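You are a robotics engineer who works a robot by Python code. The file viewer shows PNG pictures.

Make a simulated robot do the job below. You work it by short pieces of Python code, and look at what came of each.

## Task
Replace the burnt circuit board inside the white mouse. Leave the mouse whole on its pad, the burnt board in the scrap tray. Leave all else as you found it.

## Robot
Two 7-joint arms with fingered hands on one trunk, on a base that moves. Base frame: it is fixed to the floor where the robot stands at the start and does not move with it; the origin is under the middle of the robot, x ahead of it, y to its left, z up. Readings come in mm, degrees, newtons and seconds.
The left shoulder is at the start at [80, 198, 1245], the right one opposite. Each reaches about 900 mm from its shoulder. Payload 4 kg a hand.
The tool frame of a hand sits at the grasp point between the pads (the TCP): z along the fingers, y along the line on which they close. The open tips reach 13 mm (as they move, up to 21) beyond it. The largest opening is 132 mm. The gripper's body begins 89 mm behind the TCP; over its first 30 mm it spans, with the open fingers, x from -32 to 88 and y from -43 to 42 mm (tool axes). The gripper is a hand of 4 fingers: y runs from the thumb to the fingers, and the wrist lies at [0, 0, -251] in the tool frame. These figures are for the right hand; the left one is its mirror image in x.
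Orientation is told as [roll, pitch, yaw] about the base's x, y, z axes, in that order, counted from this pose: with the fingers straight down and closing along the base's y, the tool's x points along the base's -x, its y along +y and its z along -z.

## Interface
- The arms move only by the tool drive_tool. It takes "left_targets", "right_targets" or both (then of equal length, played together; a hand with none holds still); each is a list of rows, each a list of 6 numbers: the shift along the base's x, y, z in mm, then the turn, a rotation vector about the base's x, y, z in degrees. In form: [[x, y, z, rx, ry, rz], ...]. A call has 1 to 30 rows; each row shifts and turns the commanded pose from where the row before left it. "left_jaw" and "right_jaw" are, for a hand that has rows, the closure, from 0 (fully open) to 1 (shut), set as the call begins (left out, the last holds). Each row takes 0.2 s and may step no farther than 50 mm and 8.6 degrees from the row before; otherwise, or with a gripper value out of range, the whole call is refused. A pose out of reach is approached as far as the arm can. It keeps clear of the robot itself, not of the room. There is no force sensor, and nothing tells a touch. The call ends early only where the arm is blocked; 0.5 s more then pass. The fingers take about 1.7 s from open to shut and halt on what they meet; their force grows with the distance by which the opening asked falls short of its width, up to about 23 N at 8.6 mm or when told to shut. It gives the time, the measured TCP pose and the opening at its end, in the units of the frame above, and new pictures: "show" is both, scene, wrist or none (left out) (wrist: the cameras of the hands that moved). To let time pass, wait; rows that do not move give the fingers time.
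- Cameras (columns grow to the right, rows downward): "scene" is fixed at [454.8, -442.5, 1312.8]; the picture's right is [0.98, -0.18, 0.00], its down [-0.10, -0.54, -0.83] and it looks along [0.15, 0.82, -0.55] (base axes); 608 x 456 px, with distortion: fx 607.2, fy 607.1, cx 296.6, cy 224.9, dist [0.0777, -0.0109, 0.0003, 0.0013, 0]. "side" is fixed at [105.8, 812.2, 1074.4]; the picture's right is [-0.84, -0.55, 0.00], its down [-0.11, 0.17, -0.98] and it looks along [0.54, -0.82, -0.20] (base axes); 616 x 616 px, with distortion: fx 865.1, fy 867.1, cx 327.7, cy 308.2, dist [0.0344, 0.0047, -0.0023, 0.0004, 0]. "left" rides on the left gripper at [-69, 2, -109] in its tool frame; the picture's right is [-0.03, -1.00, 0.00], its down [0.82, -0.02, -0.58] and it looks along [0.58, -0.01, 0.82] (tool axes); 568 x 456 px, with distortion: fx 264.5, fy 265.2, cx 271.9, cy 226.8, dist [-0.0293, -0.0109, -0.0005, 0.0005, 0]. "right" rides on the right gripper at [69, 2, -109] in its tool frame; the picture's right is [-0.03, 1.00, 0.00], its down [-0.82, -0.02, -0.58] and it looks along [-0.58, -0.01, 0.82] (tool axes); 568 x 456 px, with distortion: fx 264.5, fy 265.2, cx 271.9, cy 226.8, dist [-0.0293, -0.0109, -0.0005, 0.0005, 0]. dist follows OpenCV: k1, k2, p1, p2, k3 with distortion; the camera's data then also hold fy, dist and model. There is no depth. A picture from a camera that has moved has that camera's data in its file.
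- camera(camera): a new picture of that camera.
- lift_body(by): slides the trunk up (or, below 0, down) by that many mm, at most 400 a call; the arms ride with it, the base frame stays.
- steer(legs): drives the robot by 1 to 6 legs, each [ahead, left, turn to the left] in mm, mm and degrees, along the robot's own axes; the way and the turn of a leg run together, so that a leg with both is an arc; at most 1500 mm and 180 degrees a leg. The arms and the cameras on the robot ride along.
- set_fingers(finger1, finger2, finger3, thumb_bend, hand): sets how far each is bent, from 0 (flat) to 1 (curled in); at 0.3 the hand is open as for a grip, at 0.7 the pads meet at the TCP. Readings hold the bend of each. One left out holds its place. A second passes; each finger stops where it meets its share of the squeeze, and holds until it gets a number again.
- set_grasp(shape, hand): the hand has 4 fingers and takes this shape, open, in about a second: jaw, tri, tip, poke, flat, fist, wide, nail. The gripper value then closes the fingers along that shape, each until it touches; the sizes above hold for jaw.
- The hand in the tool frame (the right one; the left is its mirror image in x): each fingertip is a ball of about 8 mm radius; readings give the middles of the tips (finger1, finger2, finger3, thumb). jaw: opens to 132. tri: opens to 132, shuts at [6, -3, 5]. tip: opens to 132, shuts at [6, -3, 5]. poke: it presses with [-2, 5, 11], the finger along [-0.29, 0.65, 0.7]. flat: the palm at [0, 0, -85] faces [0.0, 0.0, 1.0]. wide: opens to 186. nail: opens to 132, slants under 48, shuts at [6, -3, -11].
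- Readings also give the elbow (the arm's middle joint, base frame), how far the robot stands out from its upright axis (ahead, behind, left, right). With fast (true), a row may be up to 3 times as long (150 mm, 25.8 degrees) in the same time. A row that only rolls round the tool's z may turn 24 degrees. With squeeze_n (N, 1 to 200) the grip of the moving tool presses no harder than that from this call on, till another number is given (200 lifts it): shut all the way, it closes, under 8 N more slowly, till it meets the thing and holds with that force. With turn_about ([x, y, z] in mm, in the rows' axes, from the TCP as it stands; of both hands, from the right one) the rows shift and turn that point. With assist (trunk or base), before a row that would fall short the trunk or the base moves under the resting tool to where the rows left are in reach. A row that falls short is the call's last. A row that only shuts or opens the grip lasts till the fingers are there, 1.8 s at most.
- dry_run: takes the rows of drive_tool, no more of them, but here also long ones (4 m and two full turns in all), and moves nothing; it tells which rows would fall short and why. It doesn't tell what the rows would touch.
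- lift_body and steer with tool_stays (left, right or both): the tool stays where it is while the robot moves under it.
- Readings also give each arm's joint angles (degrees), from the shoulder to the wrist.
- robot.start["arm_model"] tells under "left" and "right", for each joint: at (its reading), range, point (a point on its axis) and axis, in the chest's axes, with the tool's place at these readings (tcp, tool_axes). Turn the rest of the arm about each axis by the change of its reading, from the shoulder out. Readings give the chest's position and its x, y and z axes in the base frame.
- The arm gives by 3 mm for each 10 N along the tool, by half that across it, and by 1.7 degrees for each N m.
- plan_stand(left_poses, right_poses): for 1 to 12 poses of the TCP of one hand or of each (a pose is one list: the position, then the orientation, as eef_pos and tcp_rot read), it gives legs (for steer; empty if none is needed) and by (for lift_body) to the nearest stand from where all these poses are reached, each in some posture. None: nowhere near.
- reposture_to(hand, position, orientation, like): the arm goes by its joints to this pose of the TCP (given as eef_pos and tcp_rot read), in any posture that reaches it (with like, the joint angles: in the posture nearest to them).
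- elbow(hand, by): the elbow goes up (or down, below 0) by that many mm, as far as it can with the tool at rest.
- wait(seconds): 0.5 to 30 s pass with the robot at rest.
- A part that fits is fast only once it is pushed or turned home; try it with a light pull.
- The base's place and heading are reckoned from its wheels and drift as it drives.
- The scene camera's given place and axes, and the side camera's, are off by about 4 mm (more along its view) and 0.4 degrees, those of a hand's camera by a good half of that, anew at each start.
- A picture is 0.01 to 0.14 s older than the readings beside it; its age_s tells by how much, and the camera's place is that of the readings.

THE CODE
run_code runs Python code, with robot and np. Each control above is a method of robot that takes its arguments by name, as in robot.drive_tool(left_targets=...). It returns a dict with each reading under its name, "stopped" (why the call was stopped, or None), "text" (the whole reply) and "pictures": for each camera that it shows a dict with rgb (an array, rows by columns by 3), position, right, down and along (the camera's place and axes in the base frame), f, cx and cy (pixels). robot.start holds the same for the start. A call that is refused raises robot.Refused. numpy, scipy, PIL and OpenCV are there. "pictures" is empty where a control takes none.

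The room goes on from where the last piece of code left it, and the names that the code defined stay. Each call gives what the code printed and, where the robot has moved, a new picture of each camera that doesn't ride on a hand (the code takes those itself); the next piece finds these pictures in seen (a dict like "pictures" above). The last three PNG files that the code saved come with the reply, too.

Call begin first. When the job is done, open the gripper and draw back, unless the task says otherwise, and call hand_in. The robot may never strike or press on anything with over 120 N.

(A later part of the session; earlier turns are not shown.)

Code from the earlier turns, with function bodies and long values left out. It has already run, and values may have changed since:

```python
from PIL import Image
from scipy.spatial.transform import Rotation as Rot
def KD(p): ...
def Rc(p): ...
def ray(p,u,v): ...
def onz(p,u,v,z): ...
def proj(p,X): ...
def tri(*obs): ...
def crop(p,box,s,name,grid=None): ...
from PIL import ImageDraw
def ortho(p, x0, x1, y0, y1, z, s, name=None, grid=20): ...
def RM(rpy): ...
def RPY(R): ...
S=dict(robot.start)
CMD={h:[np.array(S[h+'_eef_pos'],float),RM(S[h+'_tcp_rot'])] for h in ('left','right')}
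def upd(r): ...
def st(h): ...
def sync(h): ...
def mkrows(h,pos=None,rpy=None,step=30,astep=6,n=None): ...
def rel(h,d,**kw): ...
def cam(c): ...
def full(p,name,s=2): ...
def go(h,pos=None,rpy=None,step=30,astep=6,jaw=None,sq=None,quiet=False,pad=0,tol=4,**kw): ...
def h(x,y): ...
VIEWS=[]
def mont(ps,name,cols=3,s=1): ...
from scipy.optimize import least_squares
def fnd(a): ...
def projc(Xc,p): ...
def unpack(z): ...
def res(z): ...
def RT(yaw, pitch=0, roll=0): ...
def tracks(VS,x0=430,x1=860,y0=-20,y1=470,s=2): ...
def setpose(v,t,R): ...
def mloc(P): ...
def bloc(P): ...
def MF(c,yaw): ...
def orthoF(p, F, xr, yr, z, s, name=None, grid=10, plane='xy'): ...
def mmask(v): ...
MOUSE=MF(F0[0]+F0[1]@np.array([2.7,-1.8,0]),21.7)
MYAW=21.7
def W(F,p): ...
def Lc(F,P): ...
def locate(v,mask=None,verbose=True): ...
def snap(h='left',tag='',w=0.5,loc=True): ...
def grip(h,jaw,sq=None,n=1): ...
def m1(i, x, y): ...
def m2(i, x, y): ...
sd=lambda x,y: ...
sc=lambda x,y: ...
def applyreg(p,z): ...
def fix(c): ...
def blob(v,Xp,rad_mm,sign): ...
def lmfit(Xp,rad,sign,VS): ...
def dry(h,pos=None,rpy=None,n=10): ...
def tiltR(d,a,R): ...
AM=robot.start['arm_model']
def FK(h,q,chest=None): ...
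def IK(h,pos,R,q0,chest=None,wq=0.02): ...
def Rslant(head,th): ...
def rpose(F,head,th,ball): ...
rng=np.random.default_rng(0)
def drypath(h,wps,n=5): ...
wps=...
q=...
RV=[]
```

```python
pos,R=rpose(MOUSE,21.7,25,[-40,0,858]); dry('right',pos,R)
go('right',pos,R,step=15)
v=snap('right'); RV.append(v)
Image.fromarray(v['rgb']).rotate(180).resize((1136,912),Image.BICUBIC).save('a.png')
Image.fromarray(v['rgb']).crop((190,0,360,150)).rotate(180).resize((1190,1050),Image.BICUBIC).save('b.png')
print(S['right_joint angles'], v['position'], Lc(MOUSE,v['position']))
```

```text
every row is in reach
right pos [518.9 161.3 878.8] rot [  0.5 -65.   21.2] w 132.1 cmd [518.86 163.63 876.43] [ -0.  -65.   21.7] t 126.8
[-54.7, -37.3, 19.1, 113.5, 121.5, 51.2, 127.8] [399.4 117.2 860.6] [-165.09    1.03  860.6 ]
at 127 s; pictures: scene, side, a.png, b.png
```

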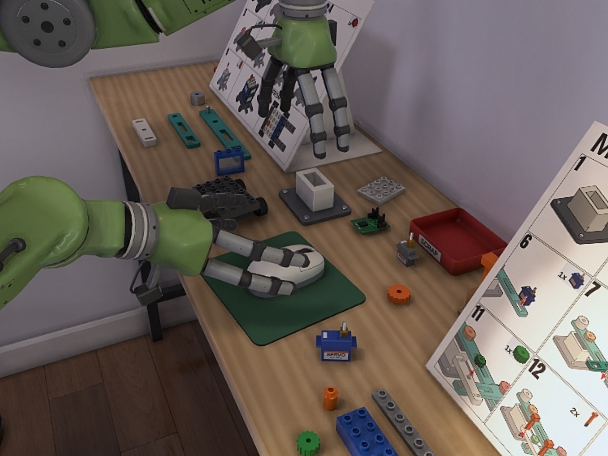

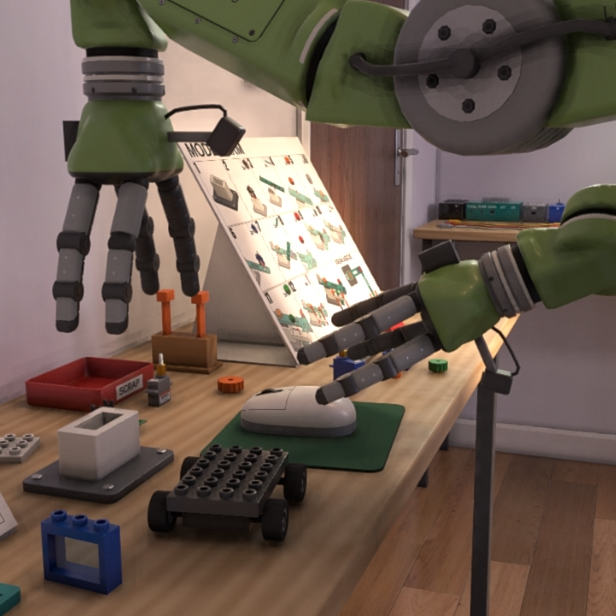

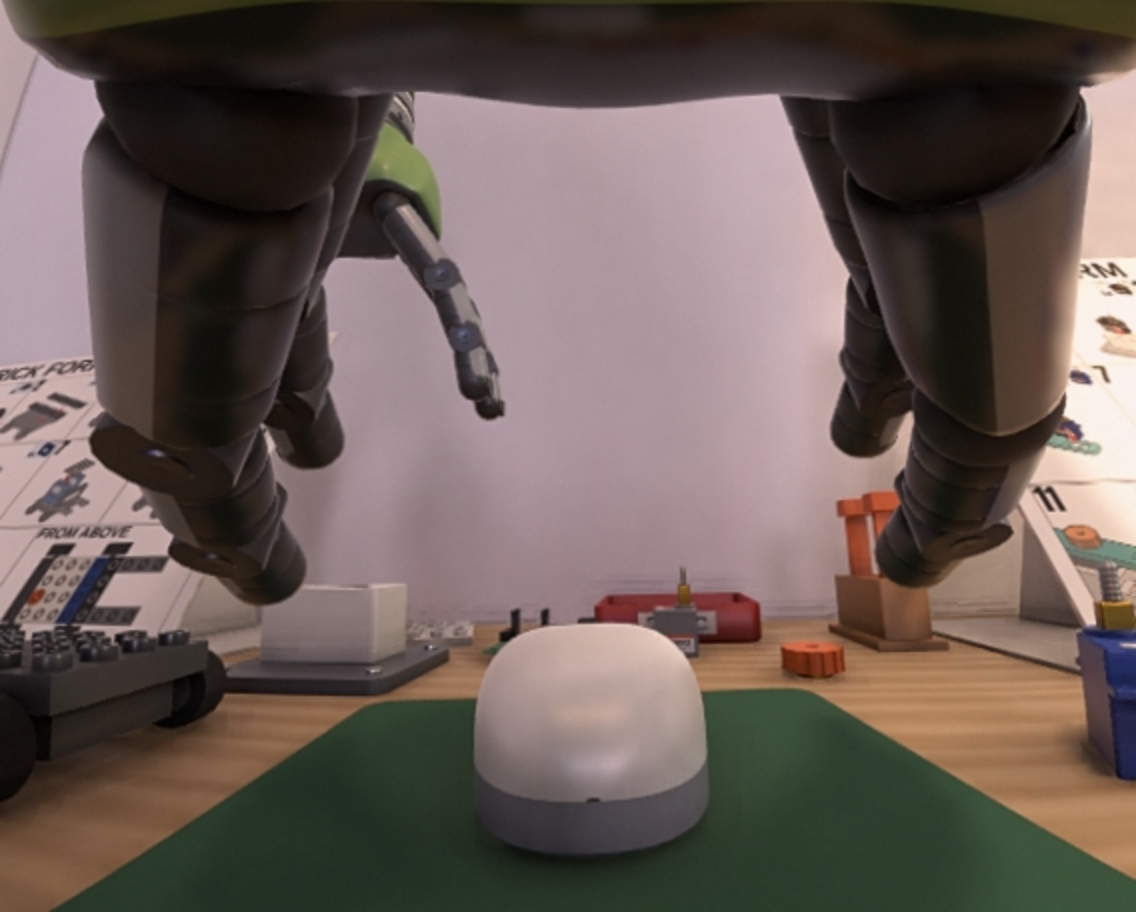

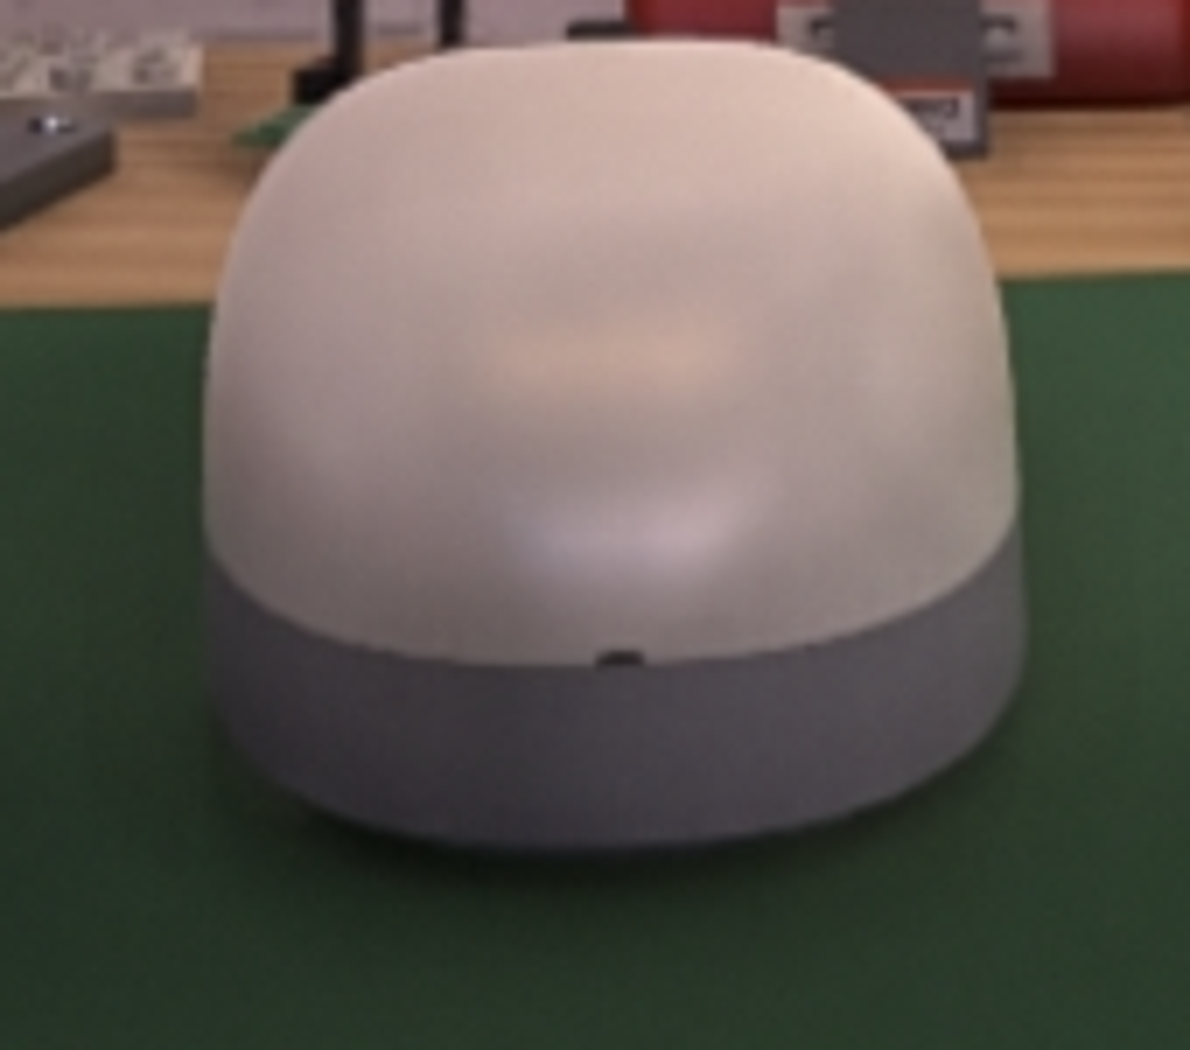

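```python
def fing(h,**k):
    r=upd(robot.set_fingers(hand=h,**k)); print('tips',S[h+'_fingertips'],'bend',S[h+'_bend'],'w',S[h+'_gripper_width']); return r
fing('right',finger1=0.42,thumb_bend=0.42,finger2=0.2,finger3=0.2)
orthoF(VIEWS[3],MOUSE,(-160,80),(-120,120),802,4,'a.png',20)
s=fix('side'); orthoF(s,MOUSE,(780,960),(-220,40),0,5,'b.png',20,'xz')
```

```text
tips [[18.2, 64.3, 6.1], [-17.5, 84.2, 0.6], [-17.5, -84.7, 0.7], [18.4, -69.5, 5.4]] bend [0.36, 0.2, 0.2, 0.32] w 117.8
at 129 s; pictures: scene, side, a.png, b.png
```

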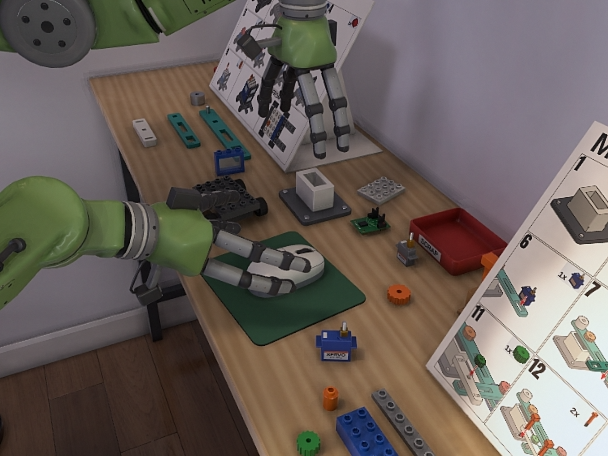

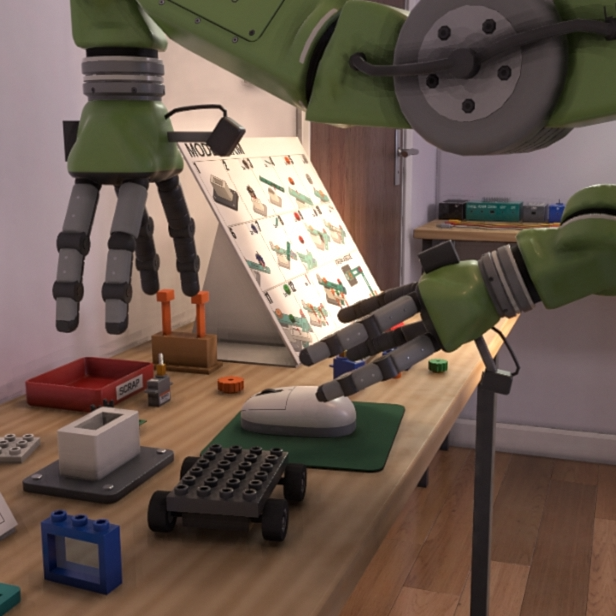

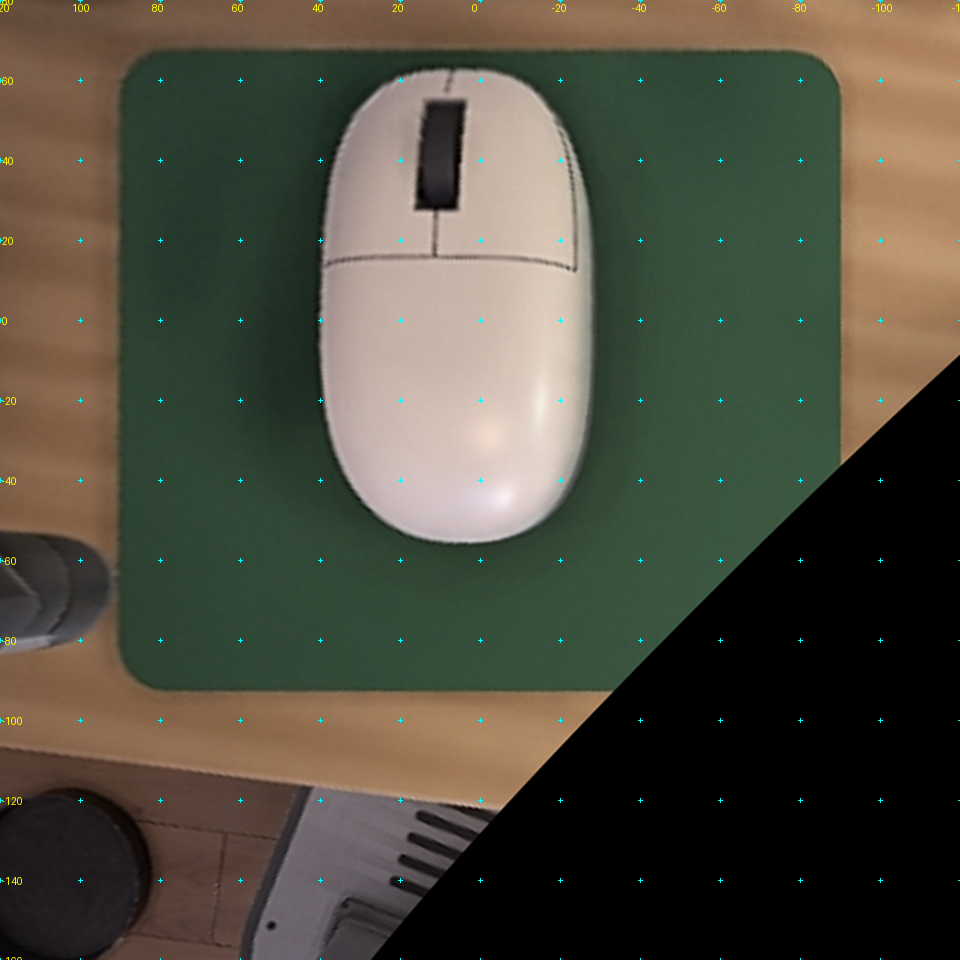

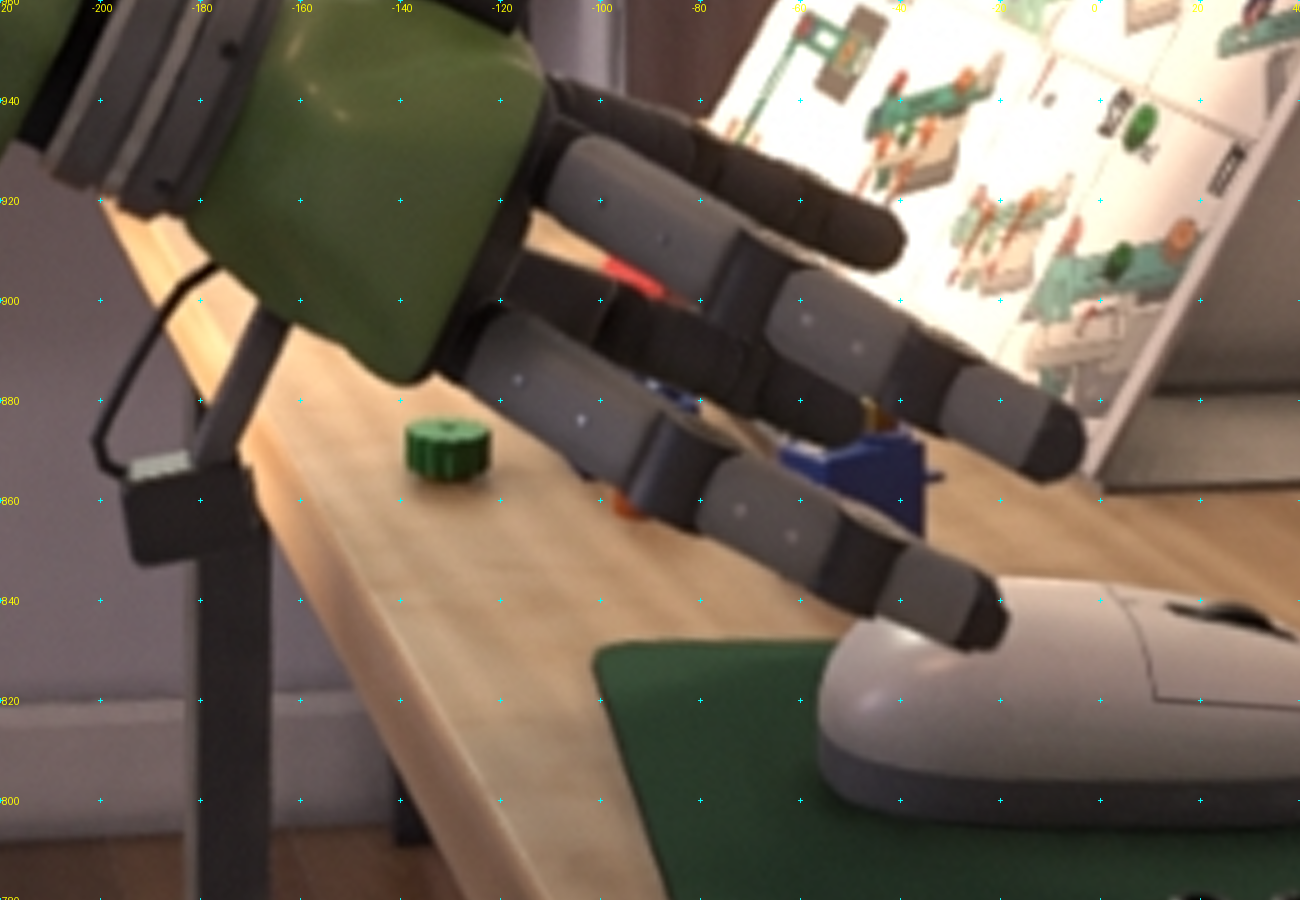

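```python
upd(robot.wait(seconds=1)); print(S['right_fingertips'],S['right_bend'])
for b in [0.42,0.55,0.62,0.45]:
    fing('right',finger1=b,thumb_bend=b); upd(robot.wait(seconds=1)); print('  ->',S['right_fingertips'],S['right_bend'])
def tipsW(h): return np.array(S[h+'_eef_pos'])+np.array(S[h+'_fingertips'])@RM(S[h+'_tcp_rot']).T
def overlay(p,pts,box,s,name,rad=8):
    im=Image.fromarray(p['rgb']).crop(box); im=im.resize((int(im.width*s),int(im.height*s)),Image.BICUBIC); d=ImageDraw.Draw(im)
    for P in pts:
        u=proj(p,P)[0]; r=rad*p['f']/((P-p['position'])@p['along'])*s; x=(u[0]-box[0]+.5)*s;y=(u[1]-box[1]+.5)*s
        d.ellipse([x-r,y-r,x+r,y+r],outline=(255,255,0))
    if name: im.save(name)
    return im
overlay(fix('side'),tipsW('right'),(280,310,440,440),7,'a.png'); overlay(fix('scene'),tipsW('right'),(200,190,350,320),7,'b.png')
```

```text
[[18.0, 54.6, 5.0], [-17.5, 84.2, 0.6], [-17.5, -84.7, 0.7], [18.6, -57.8, 5.1]] [0.42, 0.2, 0.2, 0.35]
tips [[18.0, 54.6, 5.0], [-17.5, 84.2, 0.6], [-17.5, -84.7, 0.7], [18.0, -49.5, 5.0]] bend [0.42, 0.2, 0.2, 0.39] w 89.6
  -> [[18.0, 54.6, 5.0], [-17.5, 84.2, 0.6], [-17.5, -84.7, 0.7], [18.4, -51.1, 4.5]] [0.42, 0.2, 0.2, 0.39]
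tips [[18.0, 32.9, 4.1], [-17.5, 84.2, 0.6], [-17.5, -84.7, 0.7], [18.7, -30.0, 3.7]] bend [0.55, 0.2, 0.2, 0.55] w 48.4
  -> [[18.0, 32.9, 4.1], [-17.5, 84.2, 0.6], [-17.5, -84.7, 0.7], [18.0, -30.9, 5.1]] [0.55, 0.2, 0.2, 0.55]
tips [[17.8, 21.6, 4.7], [-17.5, 84.2, 0.6], [-17.5, -84.7, 0.7], [18.3, -20.3, 5.4]] bend [0.62, 0.2, 0.2, 0.62] w 26.5
  -> [[17.8, 21.6, 4.7], [-17.5, 84.2, 0.6], [-17.5, -84.7, 0.7], [17.8, -21.3, 4.4]] [0.62, 0.2, 0.2, 0.62]
tips [[18.4, 48.7, 5.7], [-17.5, 84.2, 0.6], [-17.5, -84.7, 0.7], [18.0, -46.9, 6.1]] bend [0.45, 0.2, 0.2, 0.41] w 80.9
  -> [[18.4, 48.7, 5.7], [-17.5, 84.2, 0.6], [-17.5, -84.7, 0.7], [18.0, -45.3, 4.0]] [0.45, 0.2, 0.2, 0.42]
at 138 s; pictures: scene, side, a.png, b.png
```

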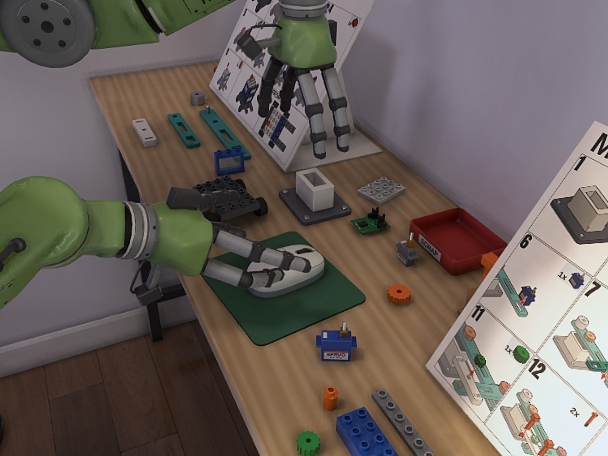

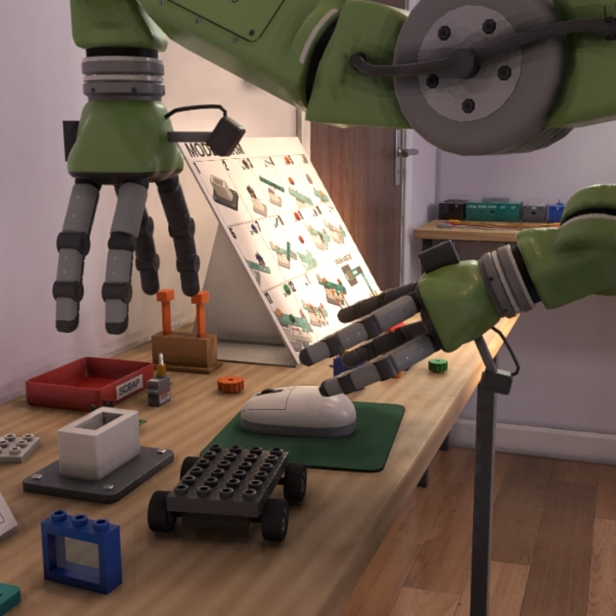

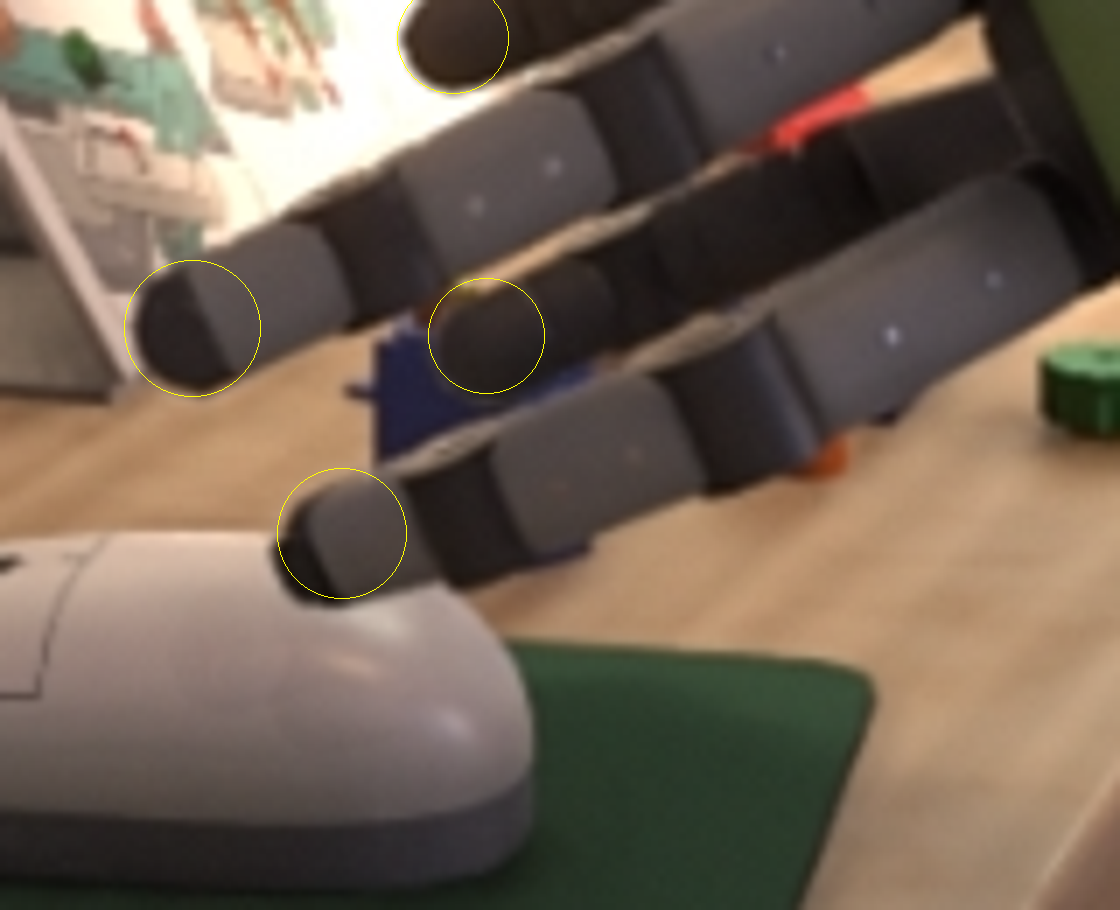

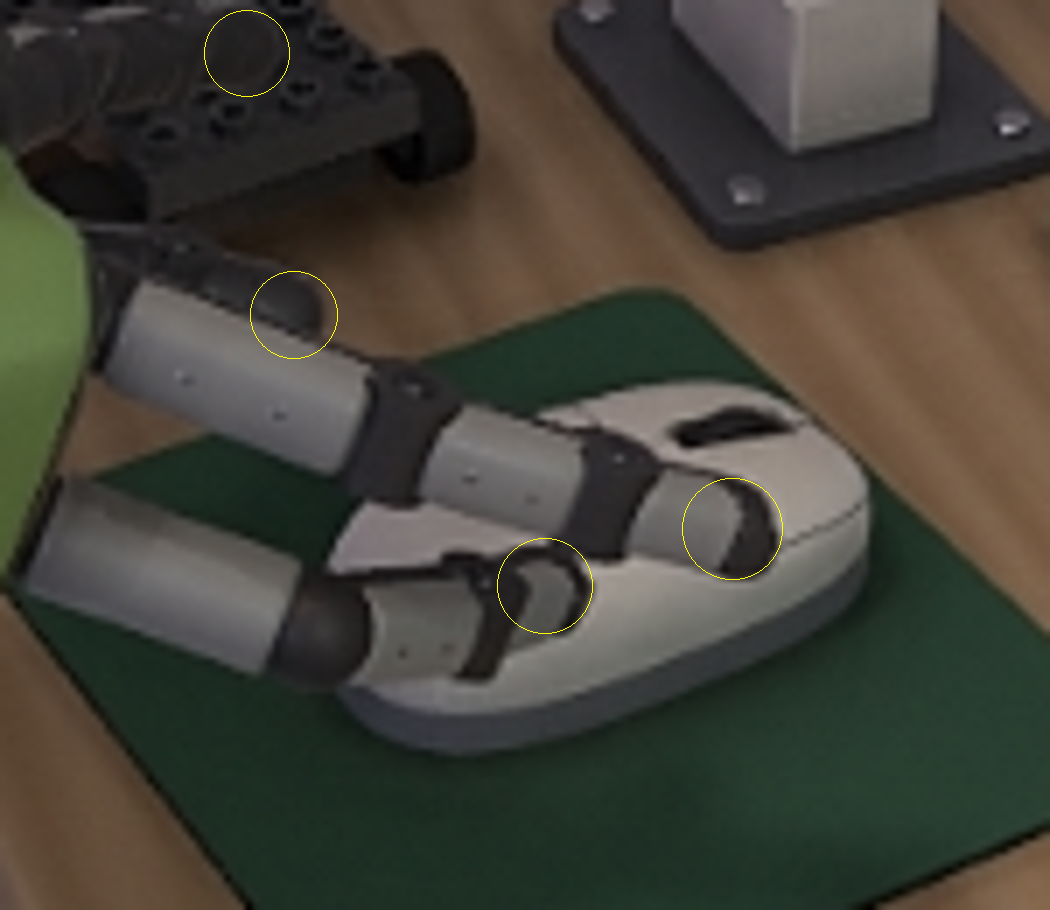

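```python
pos,R=rpose(MOUSE,21.7,25,[-29,0,830]); go('right',pos,R,step=10)
pos,R=rpose(MOUSE,21.7,25,[-29,0,817]); go('right',pos,R,step=5)
v=snap('right'); RV.append(v); print(Lc(MOUSE,tipsW('right')))
Image.fromarray(v['rgb']).rotate(180).resize((1136,912),Image.BICUBIC).save('a.png')
drypath('left',[(W(MOUSE,[10,0,930]),RM([0,0,MYAW-180])),(W(MOUSE,[10,0,828]),RM([0,0,MYAW-180]))],n=10)
```

```text
right pos [530.1 164.9 849.7] rot [  0.5 -64.9  21.2] w 79.2 cmd [529.08 167.7  848.43] [ -0.  -65.   21.7] t 139.4
right pos [528.2 166.3 836.4] rot [  0.5 -65.   21.2] w 79.2 cmd [529.08 167.7  835.43] [ -0.  -65.   21.7] t 140.5
[[-29.42  47.83 817.1 ]
 [-18.78  83.2  851.9 ]
 [-18.83 -85.7  851.24]
 [-30.86 -46.17 817.84]]
every row is in reach
at 141 s; pictures: scene, side, a.png
```

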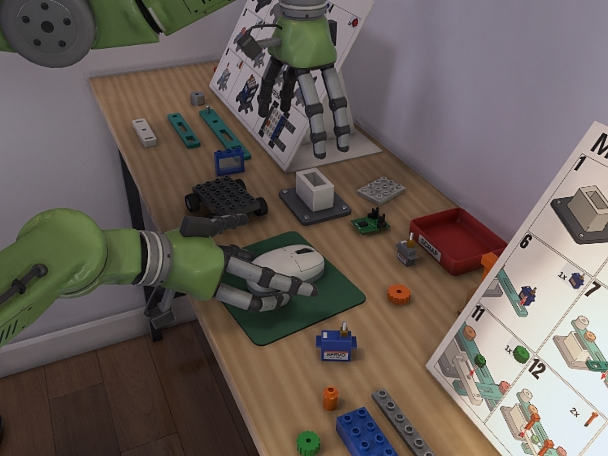

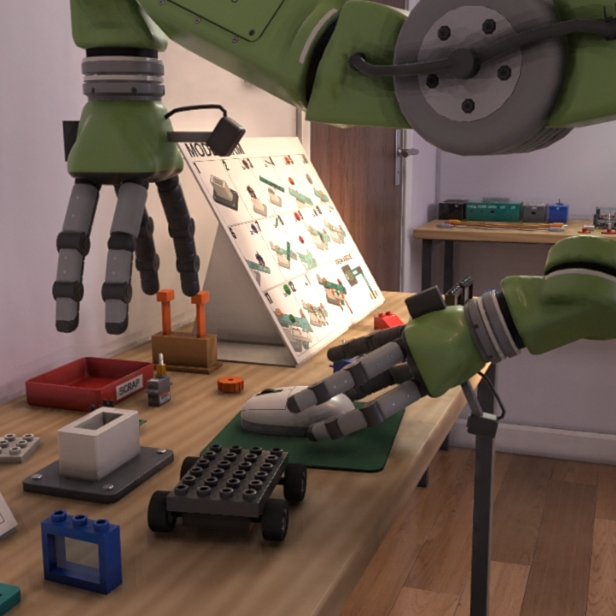

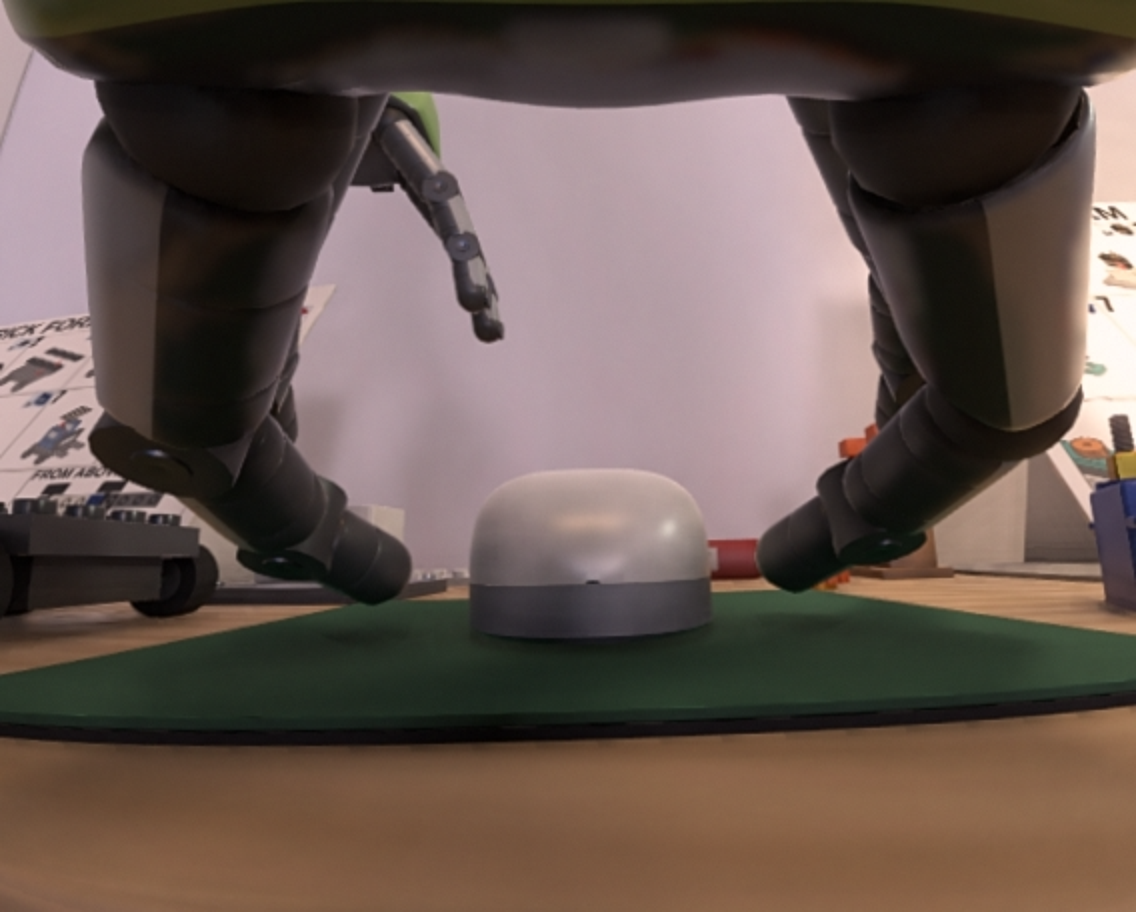

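```python
rel('right',[0,0,-3.2],step=2)
grip('left',0.42,sq=23)
go('left',W(MOUSE,[9,0,930]),[0,0,MYAW-180])
go('left',W(MOUSE,[9,0,860]),step=15)
v=snap(); print(Lc(MOUSE,tipsW('left')),Lc(MOUSE,tipsW('right')))
go('left',W(MOUSE,[9,0,829]),step=6)
v=snap(); full(v,'a.png'); print(Lc(MOUSE,tipsW('left')),Lc(MOUSE,tipsW('right')))
def rview(name):
    v=snap('right'); Image.fromarray(v['rgb']).rotate(180).resize((1136,912),Image.BICUBIC).save(name); return v
rview('b.png')
```

```text
right pos [529.7 167.2 833.2] rot [  0.5 -65.   21.2] w 79.2 cmd [529.08 167.7  832.23] [ -0.  -65.   21.7] t 141.8
w 76.4 tips [[-18.6, 46.5, 4.7], [17.2, 46.2, 5.1], [17.2, -46.2, 5.8], [-18.6, -46.4, 6.0]] bend [0.47, 0.47, 0.47, 0.47]
left pos [560.4 182.7 930.5] rot [  -0.2   -0.3 -158.4] w 76.4 cmd [561.53 180.61 930.  ] [   0.     0.  -158.3] t 146.1
left pos [562.  181.7 860. ] rot [  -0.2   -0.4 -158.4] w 76.4 cmd [561.53 180.61 860.  ] [   0.     0.  -158.3] t 147.6
loc n 17 corr [ 0.15  0.4  -0.23 -0.02  0.01  0.06]
tcp [562.56 181.52 860.35] [  -0.07   -0.3  -158.28] cmd [561.53 180.61 860.  ]
[[ -8.9  -45.72 855.62]
 [ 26.89 -45.48 855.03]
 [ 27.05  46.92 854.49]
 [ -8.75  47.18 854.48]] [[-28.46  48.   814.49]
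 [-17.88  83.36 849.32]
 [-17.92 -85.53 848.65]
 [-29.9  -46.   815.23]]
left pos [561.6 180.9 829.3] rot [  -0.1   -0.4 -158.4] w 76.4 cmd [561.53 180.61 829.  ] [   0.     0.  -158.3] t 149.6
loc n 9 corr [-0.03 -0.15 -0.05 -0.02  0.    0.02]
tcp [561.62 181.06 829.01] [  -0.1    -0.27 -158.37] cmd [561.53 180.61 829.  ]
[[ -9.44 -46.26 824.82]
 [ 26.36 -46.02 824.23]
 [ 26.52  46.38 823.69]
 [ -9.28  46.64 823.68]] [[-28.46  48.   814.39]
 [-17.88  83.36 849.22]
 [-17.92 -85.53 848.55]
 [-29.9  -46.   815.13]]
at 151 s; pictures: scene, side, a.png, b.png
```

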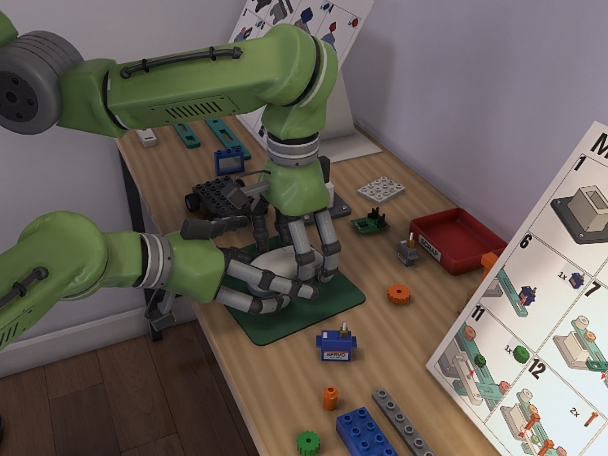

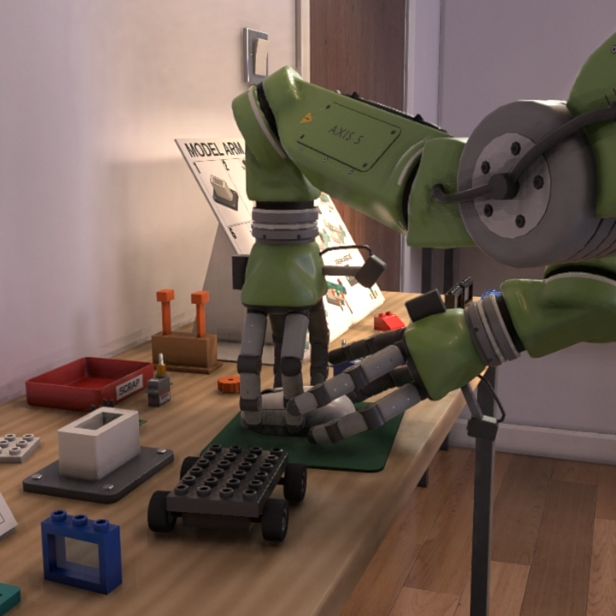

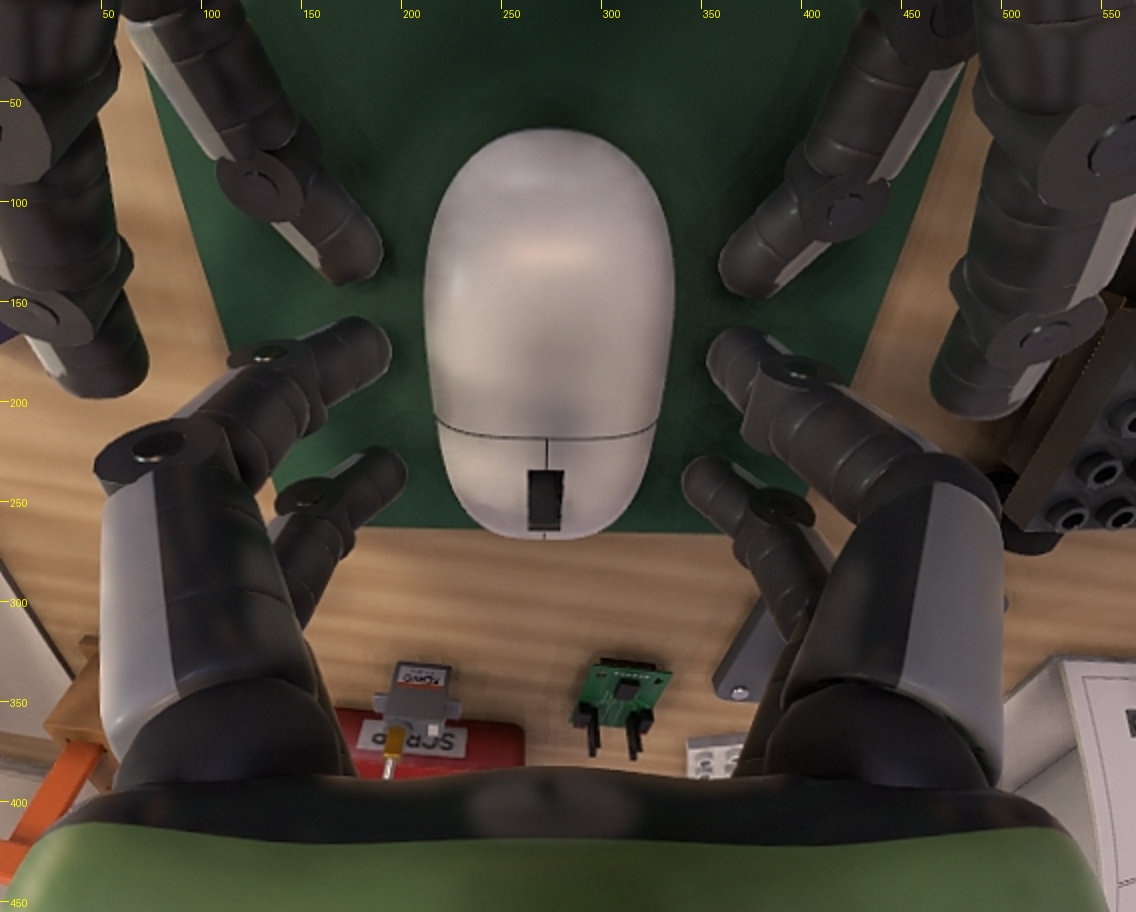

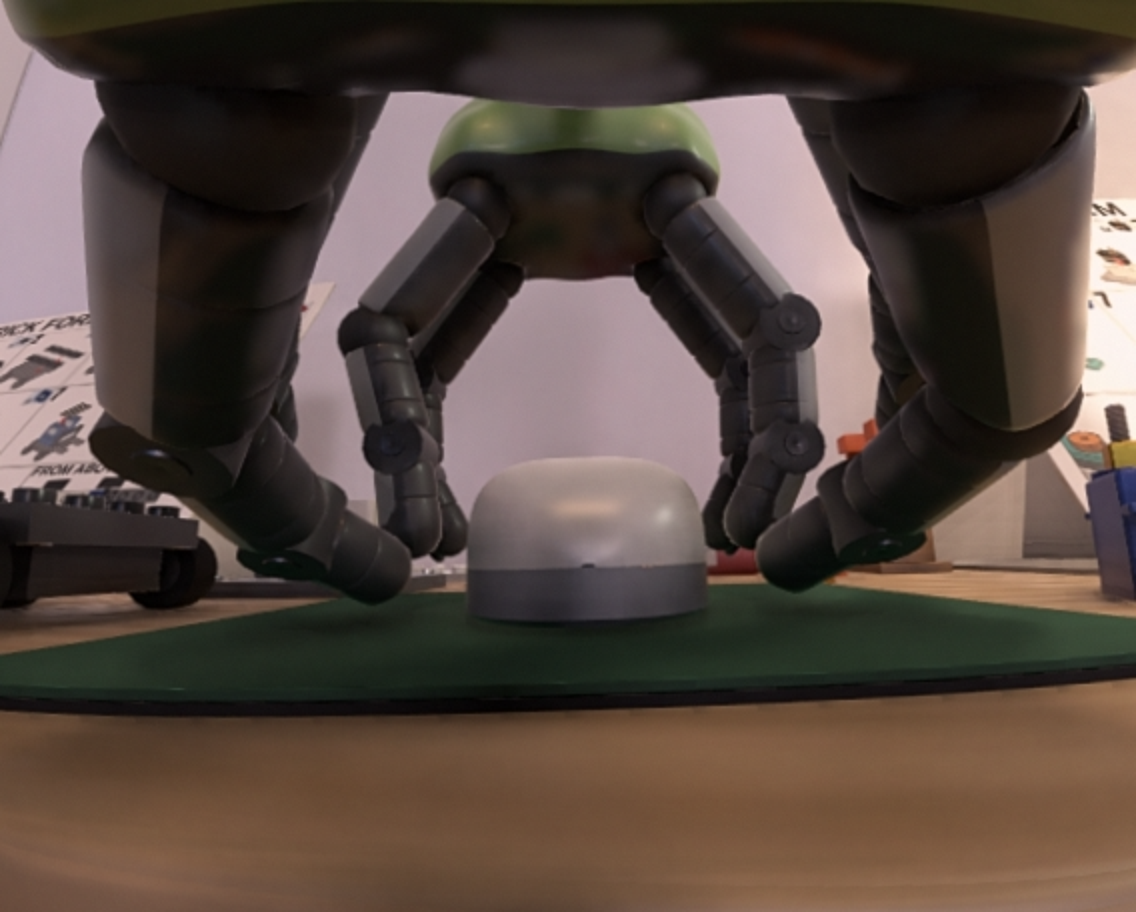

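```python
rel('left',[0,0,-1.0],step=2)
grip('left',1.0,sq=6,n=3)
grip('left',1.0,sq=23,n=3)
SHELL_REF0=snap(); 
rel('left',[0,0,5.5],step=2)
v=rview('a.png')
fing('right',finger1=0.50,thumb_bend=0.50)
fing('right',finger1=0.75,thumb_bend=0.75); upd(robot.wait(seconds=1))
v=rview('b.png'); print(Lc(MOUSE,tipsW('right')),S['right_fingertips'])
SHELL_REF=snap(); full(SHELL_REF,'c.png')
```

```text
left pos [561.5 180.9 828.8] rot [  -0.1   -0.3 -158.4] w 76.4 cmd [561.53 180.61 828.  ] [   0.     0.  -158.3] t 151.1
w 51.8 tips [[-18.6, 35.3, 4.6], [17.7, 33.2, 5.5], [18.6, -32.9, 4.4], [-19.3, -33.9, 5.0]] bend [0.54, 0.55, 0.55, 0.54]
w 49.9 tips [[-17.9, 33.3, 5.1], [17.8, 30.8, 5.5], [18.1, -31.7, 4.7], [-19.3, -33.1, 4.9]] bend [0.54, 0.56, 0.56, 0.55]
loc n 5 corr [ 0.01  0.08  0.16 -0.01 -0.01  0.01]
tcp [561.45 181.27 829.21] [  -0.12   -0.16 -158.35] cmd [561.53 180.61 828.  ]
left pos [562.4 179.  832.9] rot [  -0.1   -0.3 -158.4] w 49.9 cmd [561.53 180.61 833.5 ] [   0.     0.  -158.3] t 155.3
tips [[17.6, 41.6, 6.2], [-17.5, 84.2, 0.6], [-17.5, -84.7, 0.7], [18.1, -36.2, 4.2]] bend [0.5, 0.2, 0.2, 0.46] w 63.4
tips [[18.4, 38.5, 5.8], [-17.5, 84.2, 0.6], [-17.5, -84.7, 0.7], [19.7, -26.5, 7.8]] bend [0.52, 0.2, 0.2, 0.61] w 49.3
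[[-30.84  34.41 814.35]
 [-20.11  80.1  849.02]
 [-20.58 -88.8  849.1 ]
 [-29.8  -30.59 812.37]] [[18.4, 38.5, 5.8], [-17.5, 84.2, 0.6], [-17.5, -84.7, 0.7], [19.7, -26.5, 7.8]]
loc n 6 corr [-0.11 -0.37 -0.47 -0.06  0.04 -0.02]
tcp [562.06 182.66 832.95] [  -0.4    -0.13 -158.4 ] cmd [561.53 180.61 833.5 ]
at 160 s; pictures: scene, side, a.png, b.png, c.png
```

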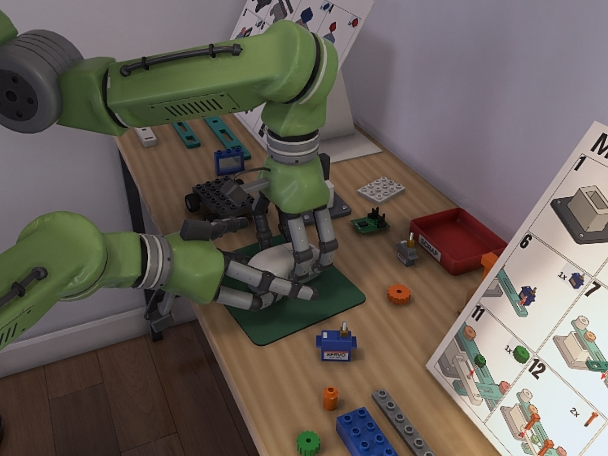

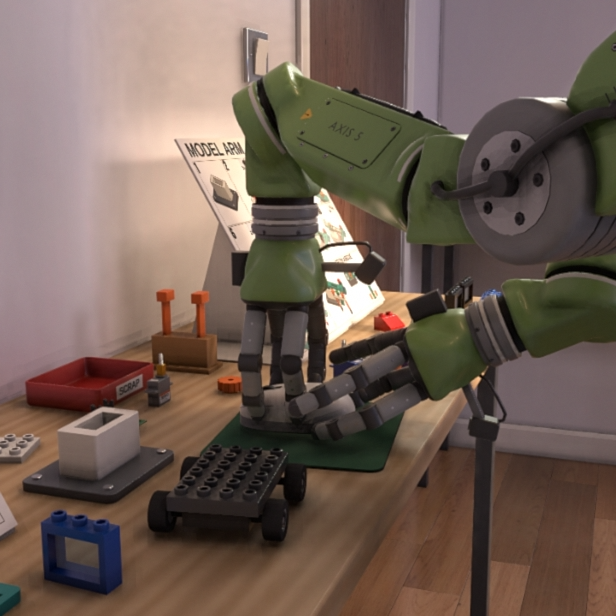

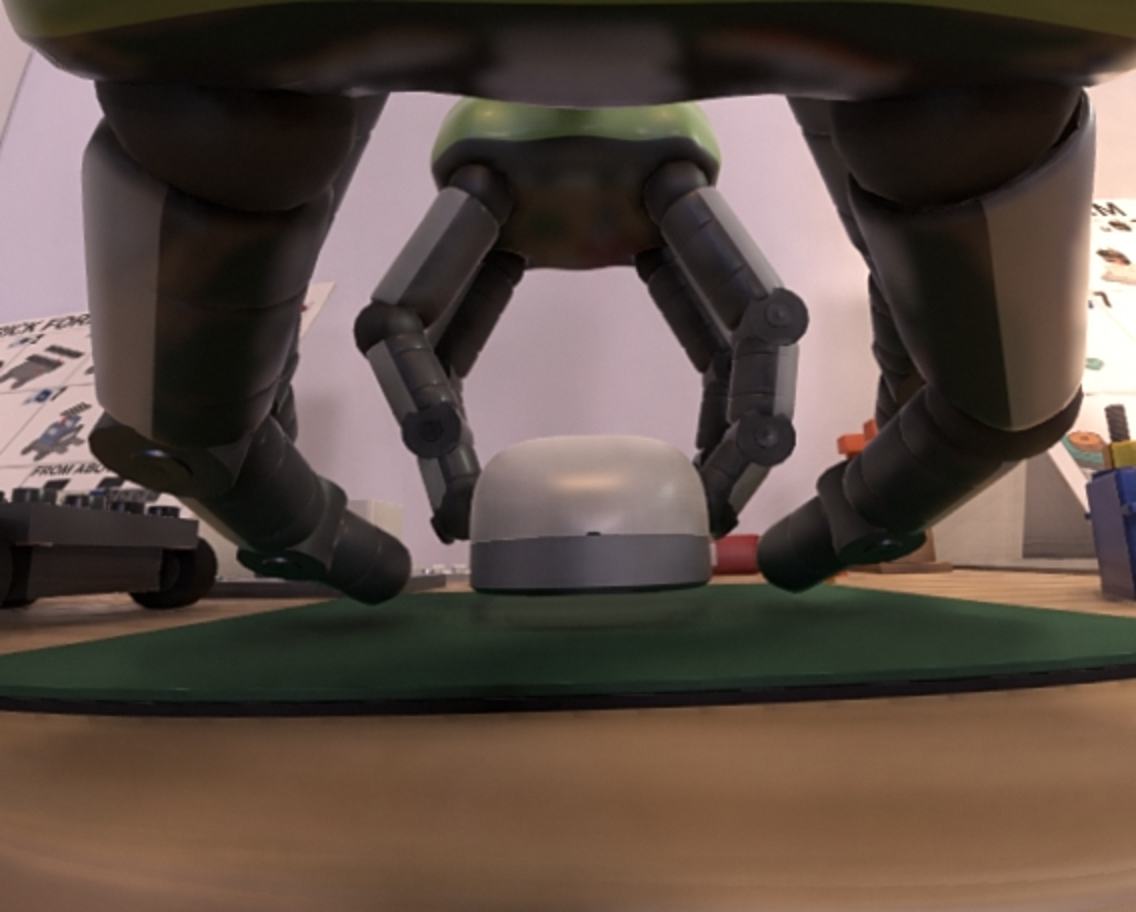

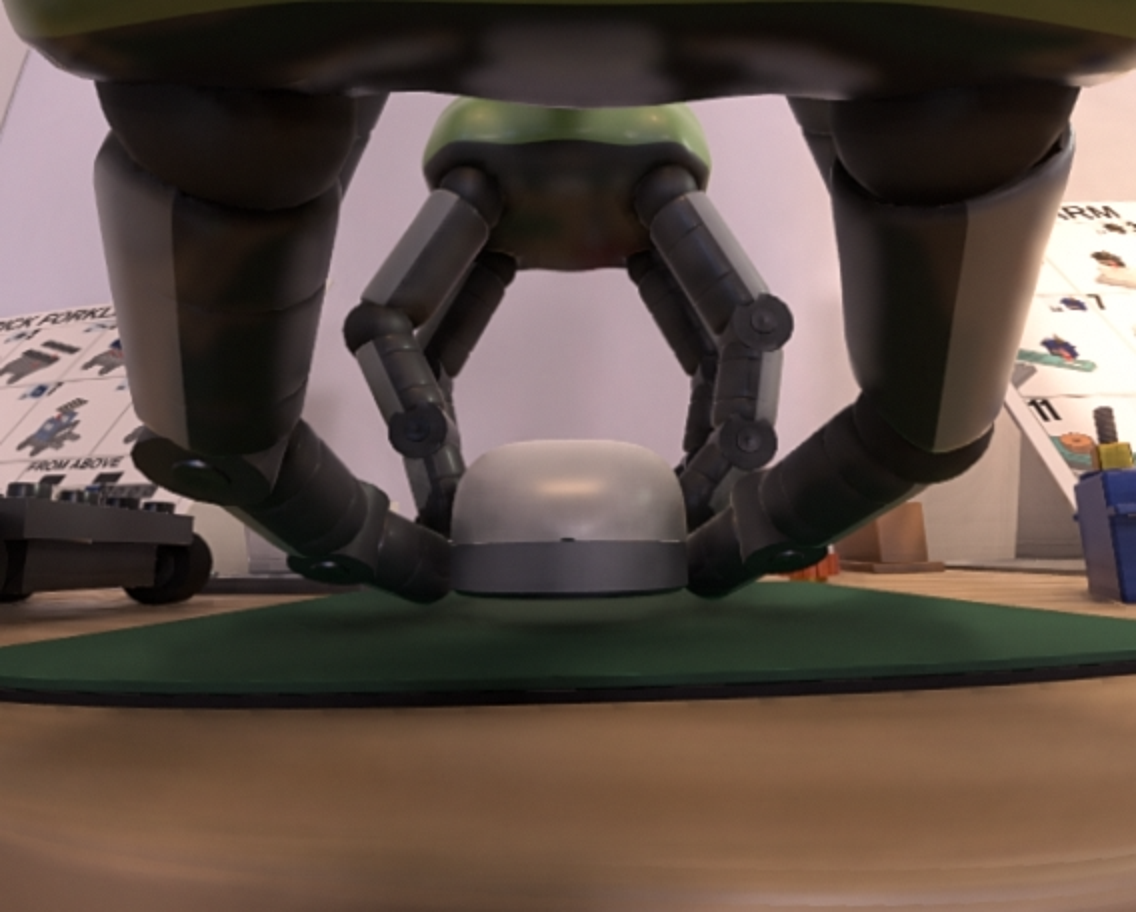

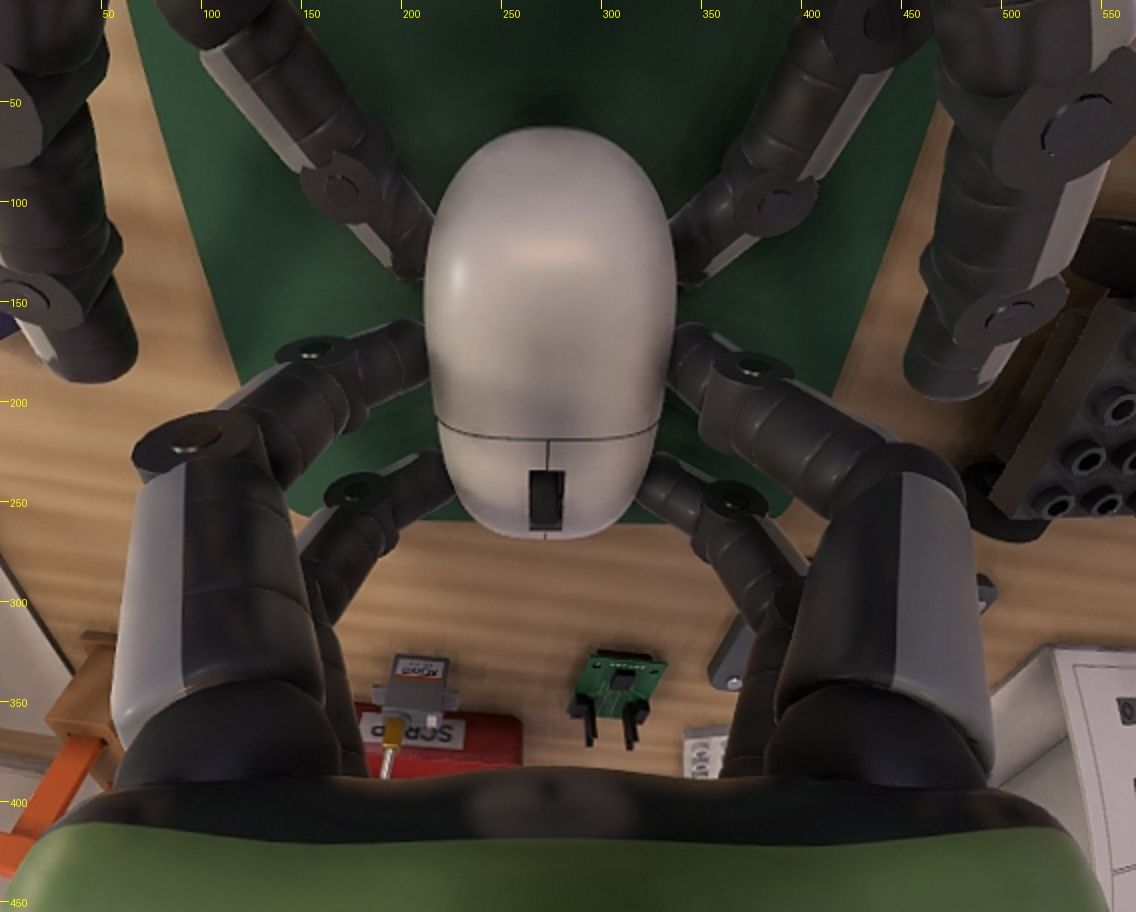

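```python
def both():
    upd(robot.wait(seconds=0.5))
    for h in ('left','right'): print(h,'dev',(np.array(S[h+'_eef_pos'])-CMD[h][0])@MOUSE[1],'rot',np.array(S[h+'_tcp_rot']),'w',S[h+'_gripper_width'])
    print('  rtips',S['right_fingertips'][0],S['right_fingertips'][3],S['right_bend'])
both()
fing('right',thumb_bend=0.58); both()
```

```text
left dev [1.58 1.61 0.1 ] rot [  -0.4   -0.1 -158.4] w 49.9
right dev [-2.46 -4.08  1.27] rot [  0.  -64.8  21.6] w 49.3
  rtips [18.4, 38.5, 5.8] [19.7, -26.5, 7.8] [0.52, 0.2, 0.2, 0.61]
tips [[17.6, 39.2, 6.1], [-17.5, 84.2, 0.6], [-17.5, -84.7, 0.7], [19.6, -28.9, 4.2]] bend [0.51, 0.2, 0.2, 0.56] w 52.8
left dev [-0.32  3.34 -0.6 ] rot [  -0.4   -0.3 -158.9] w 50.2
right dev [-0.12 -3.61 -0.23] rot [  0.2 -64.9  21.6] w 51.7
  rtips [18.4, 41.1, 6.0] [17.5, -26.3, 4.1] [0.5, 0.2, 0.2, 0.57]
at 162 s; pictures: scene, side
```

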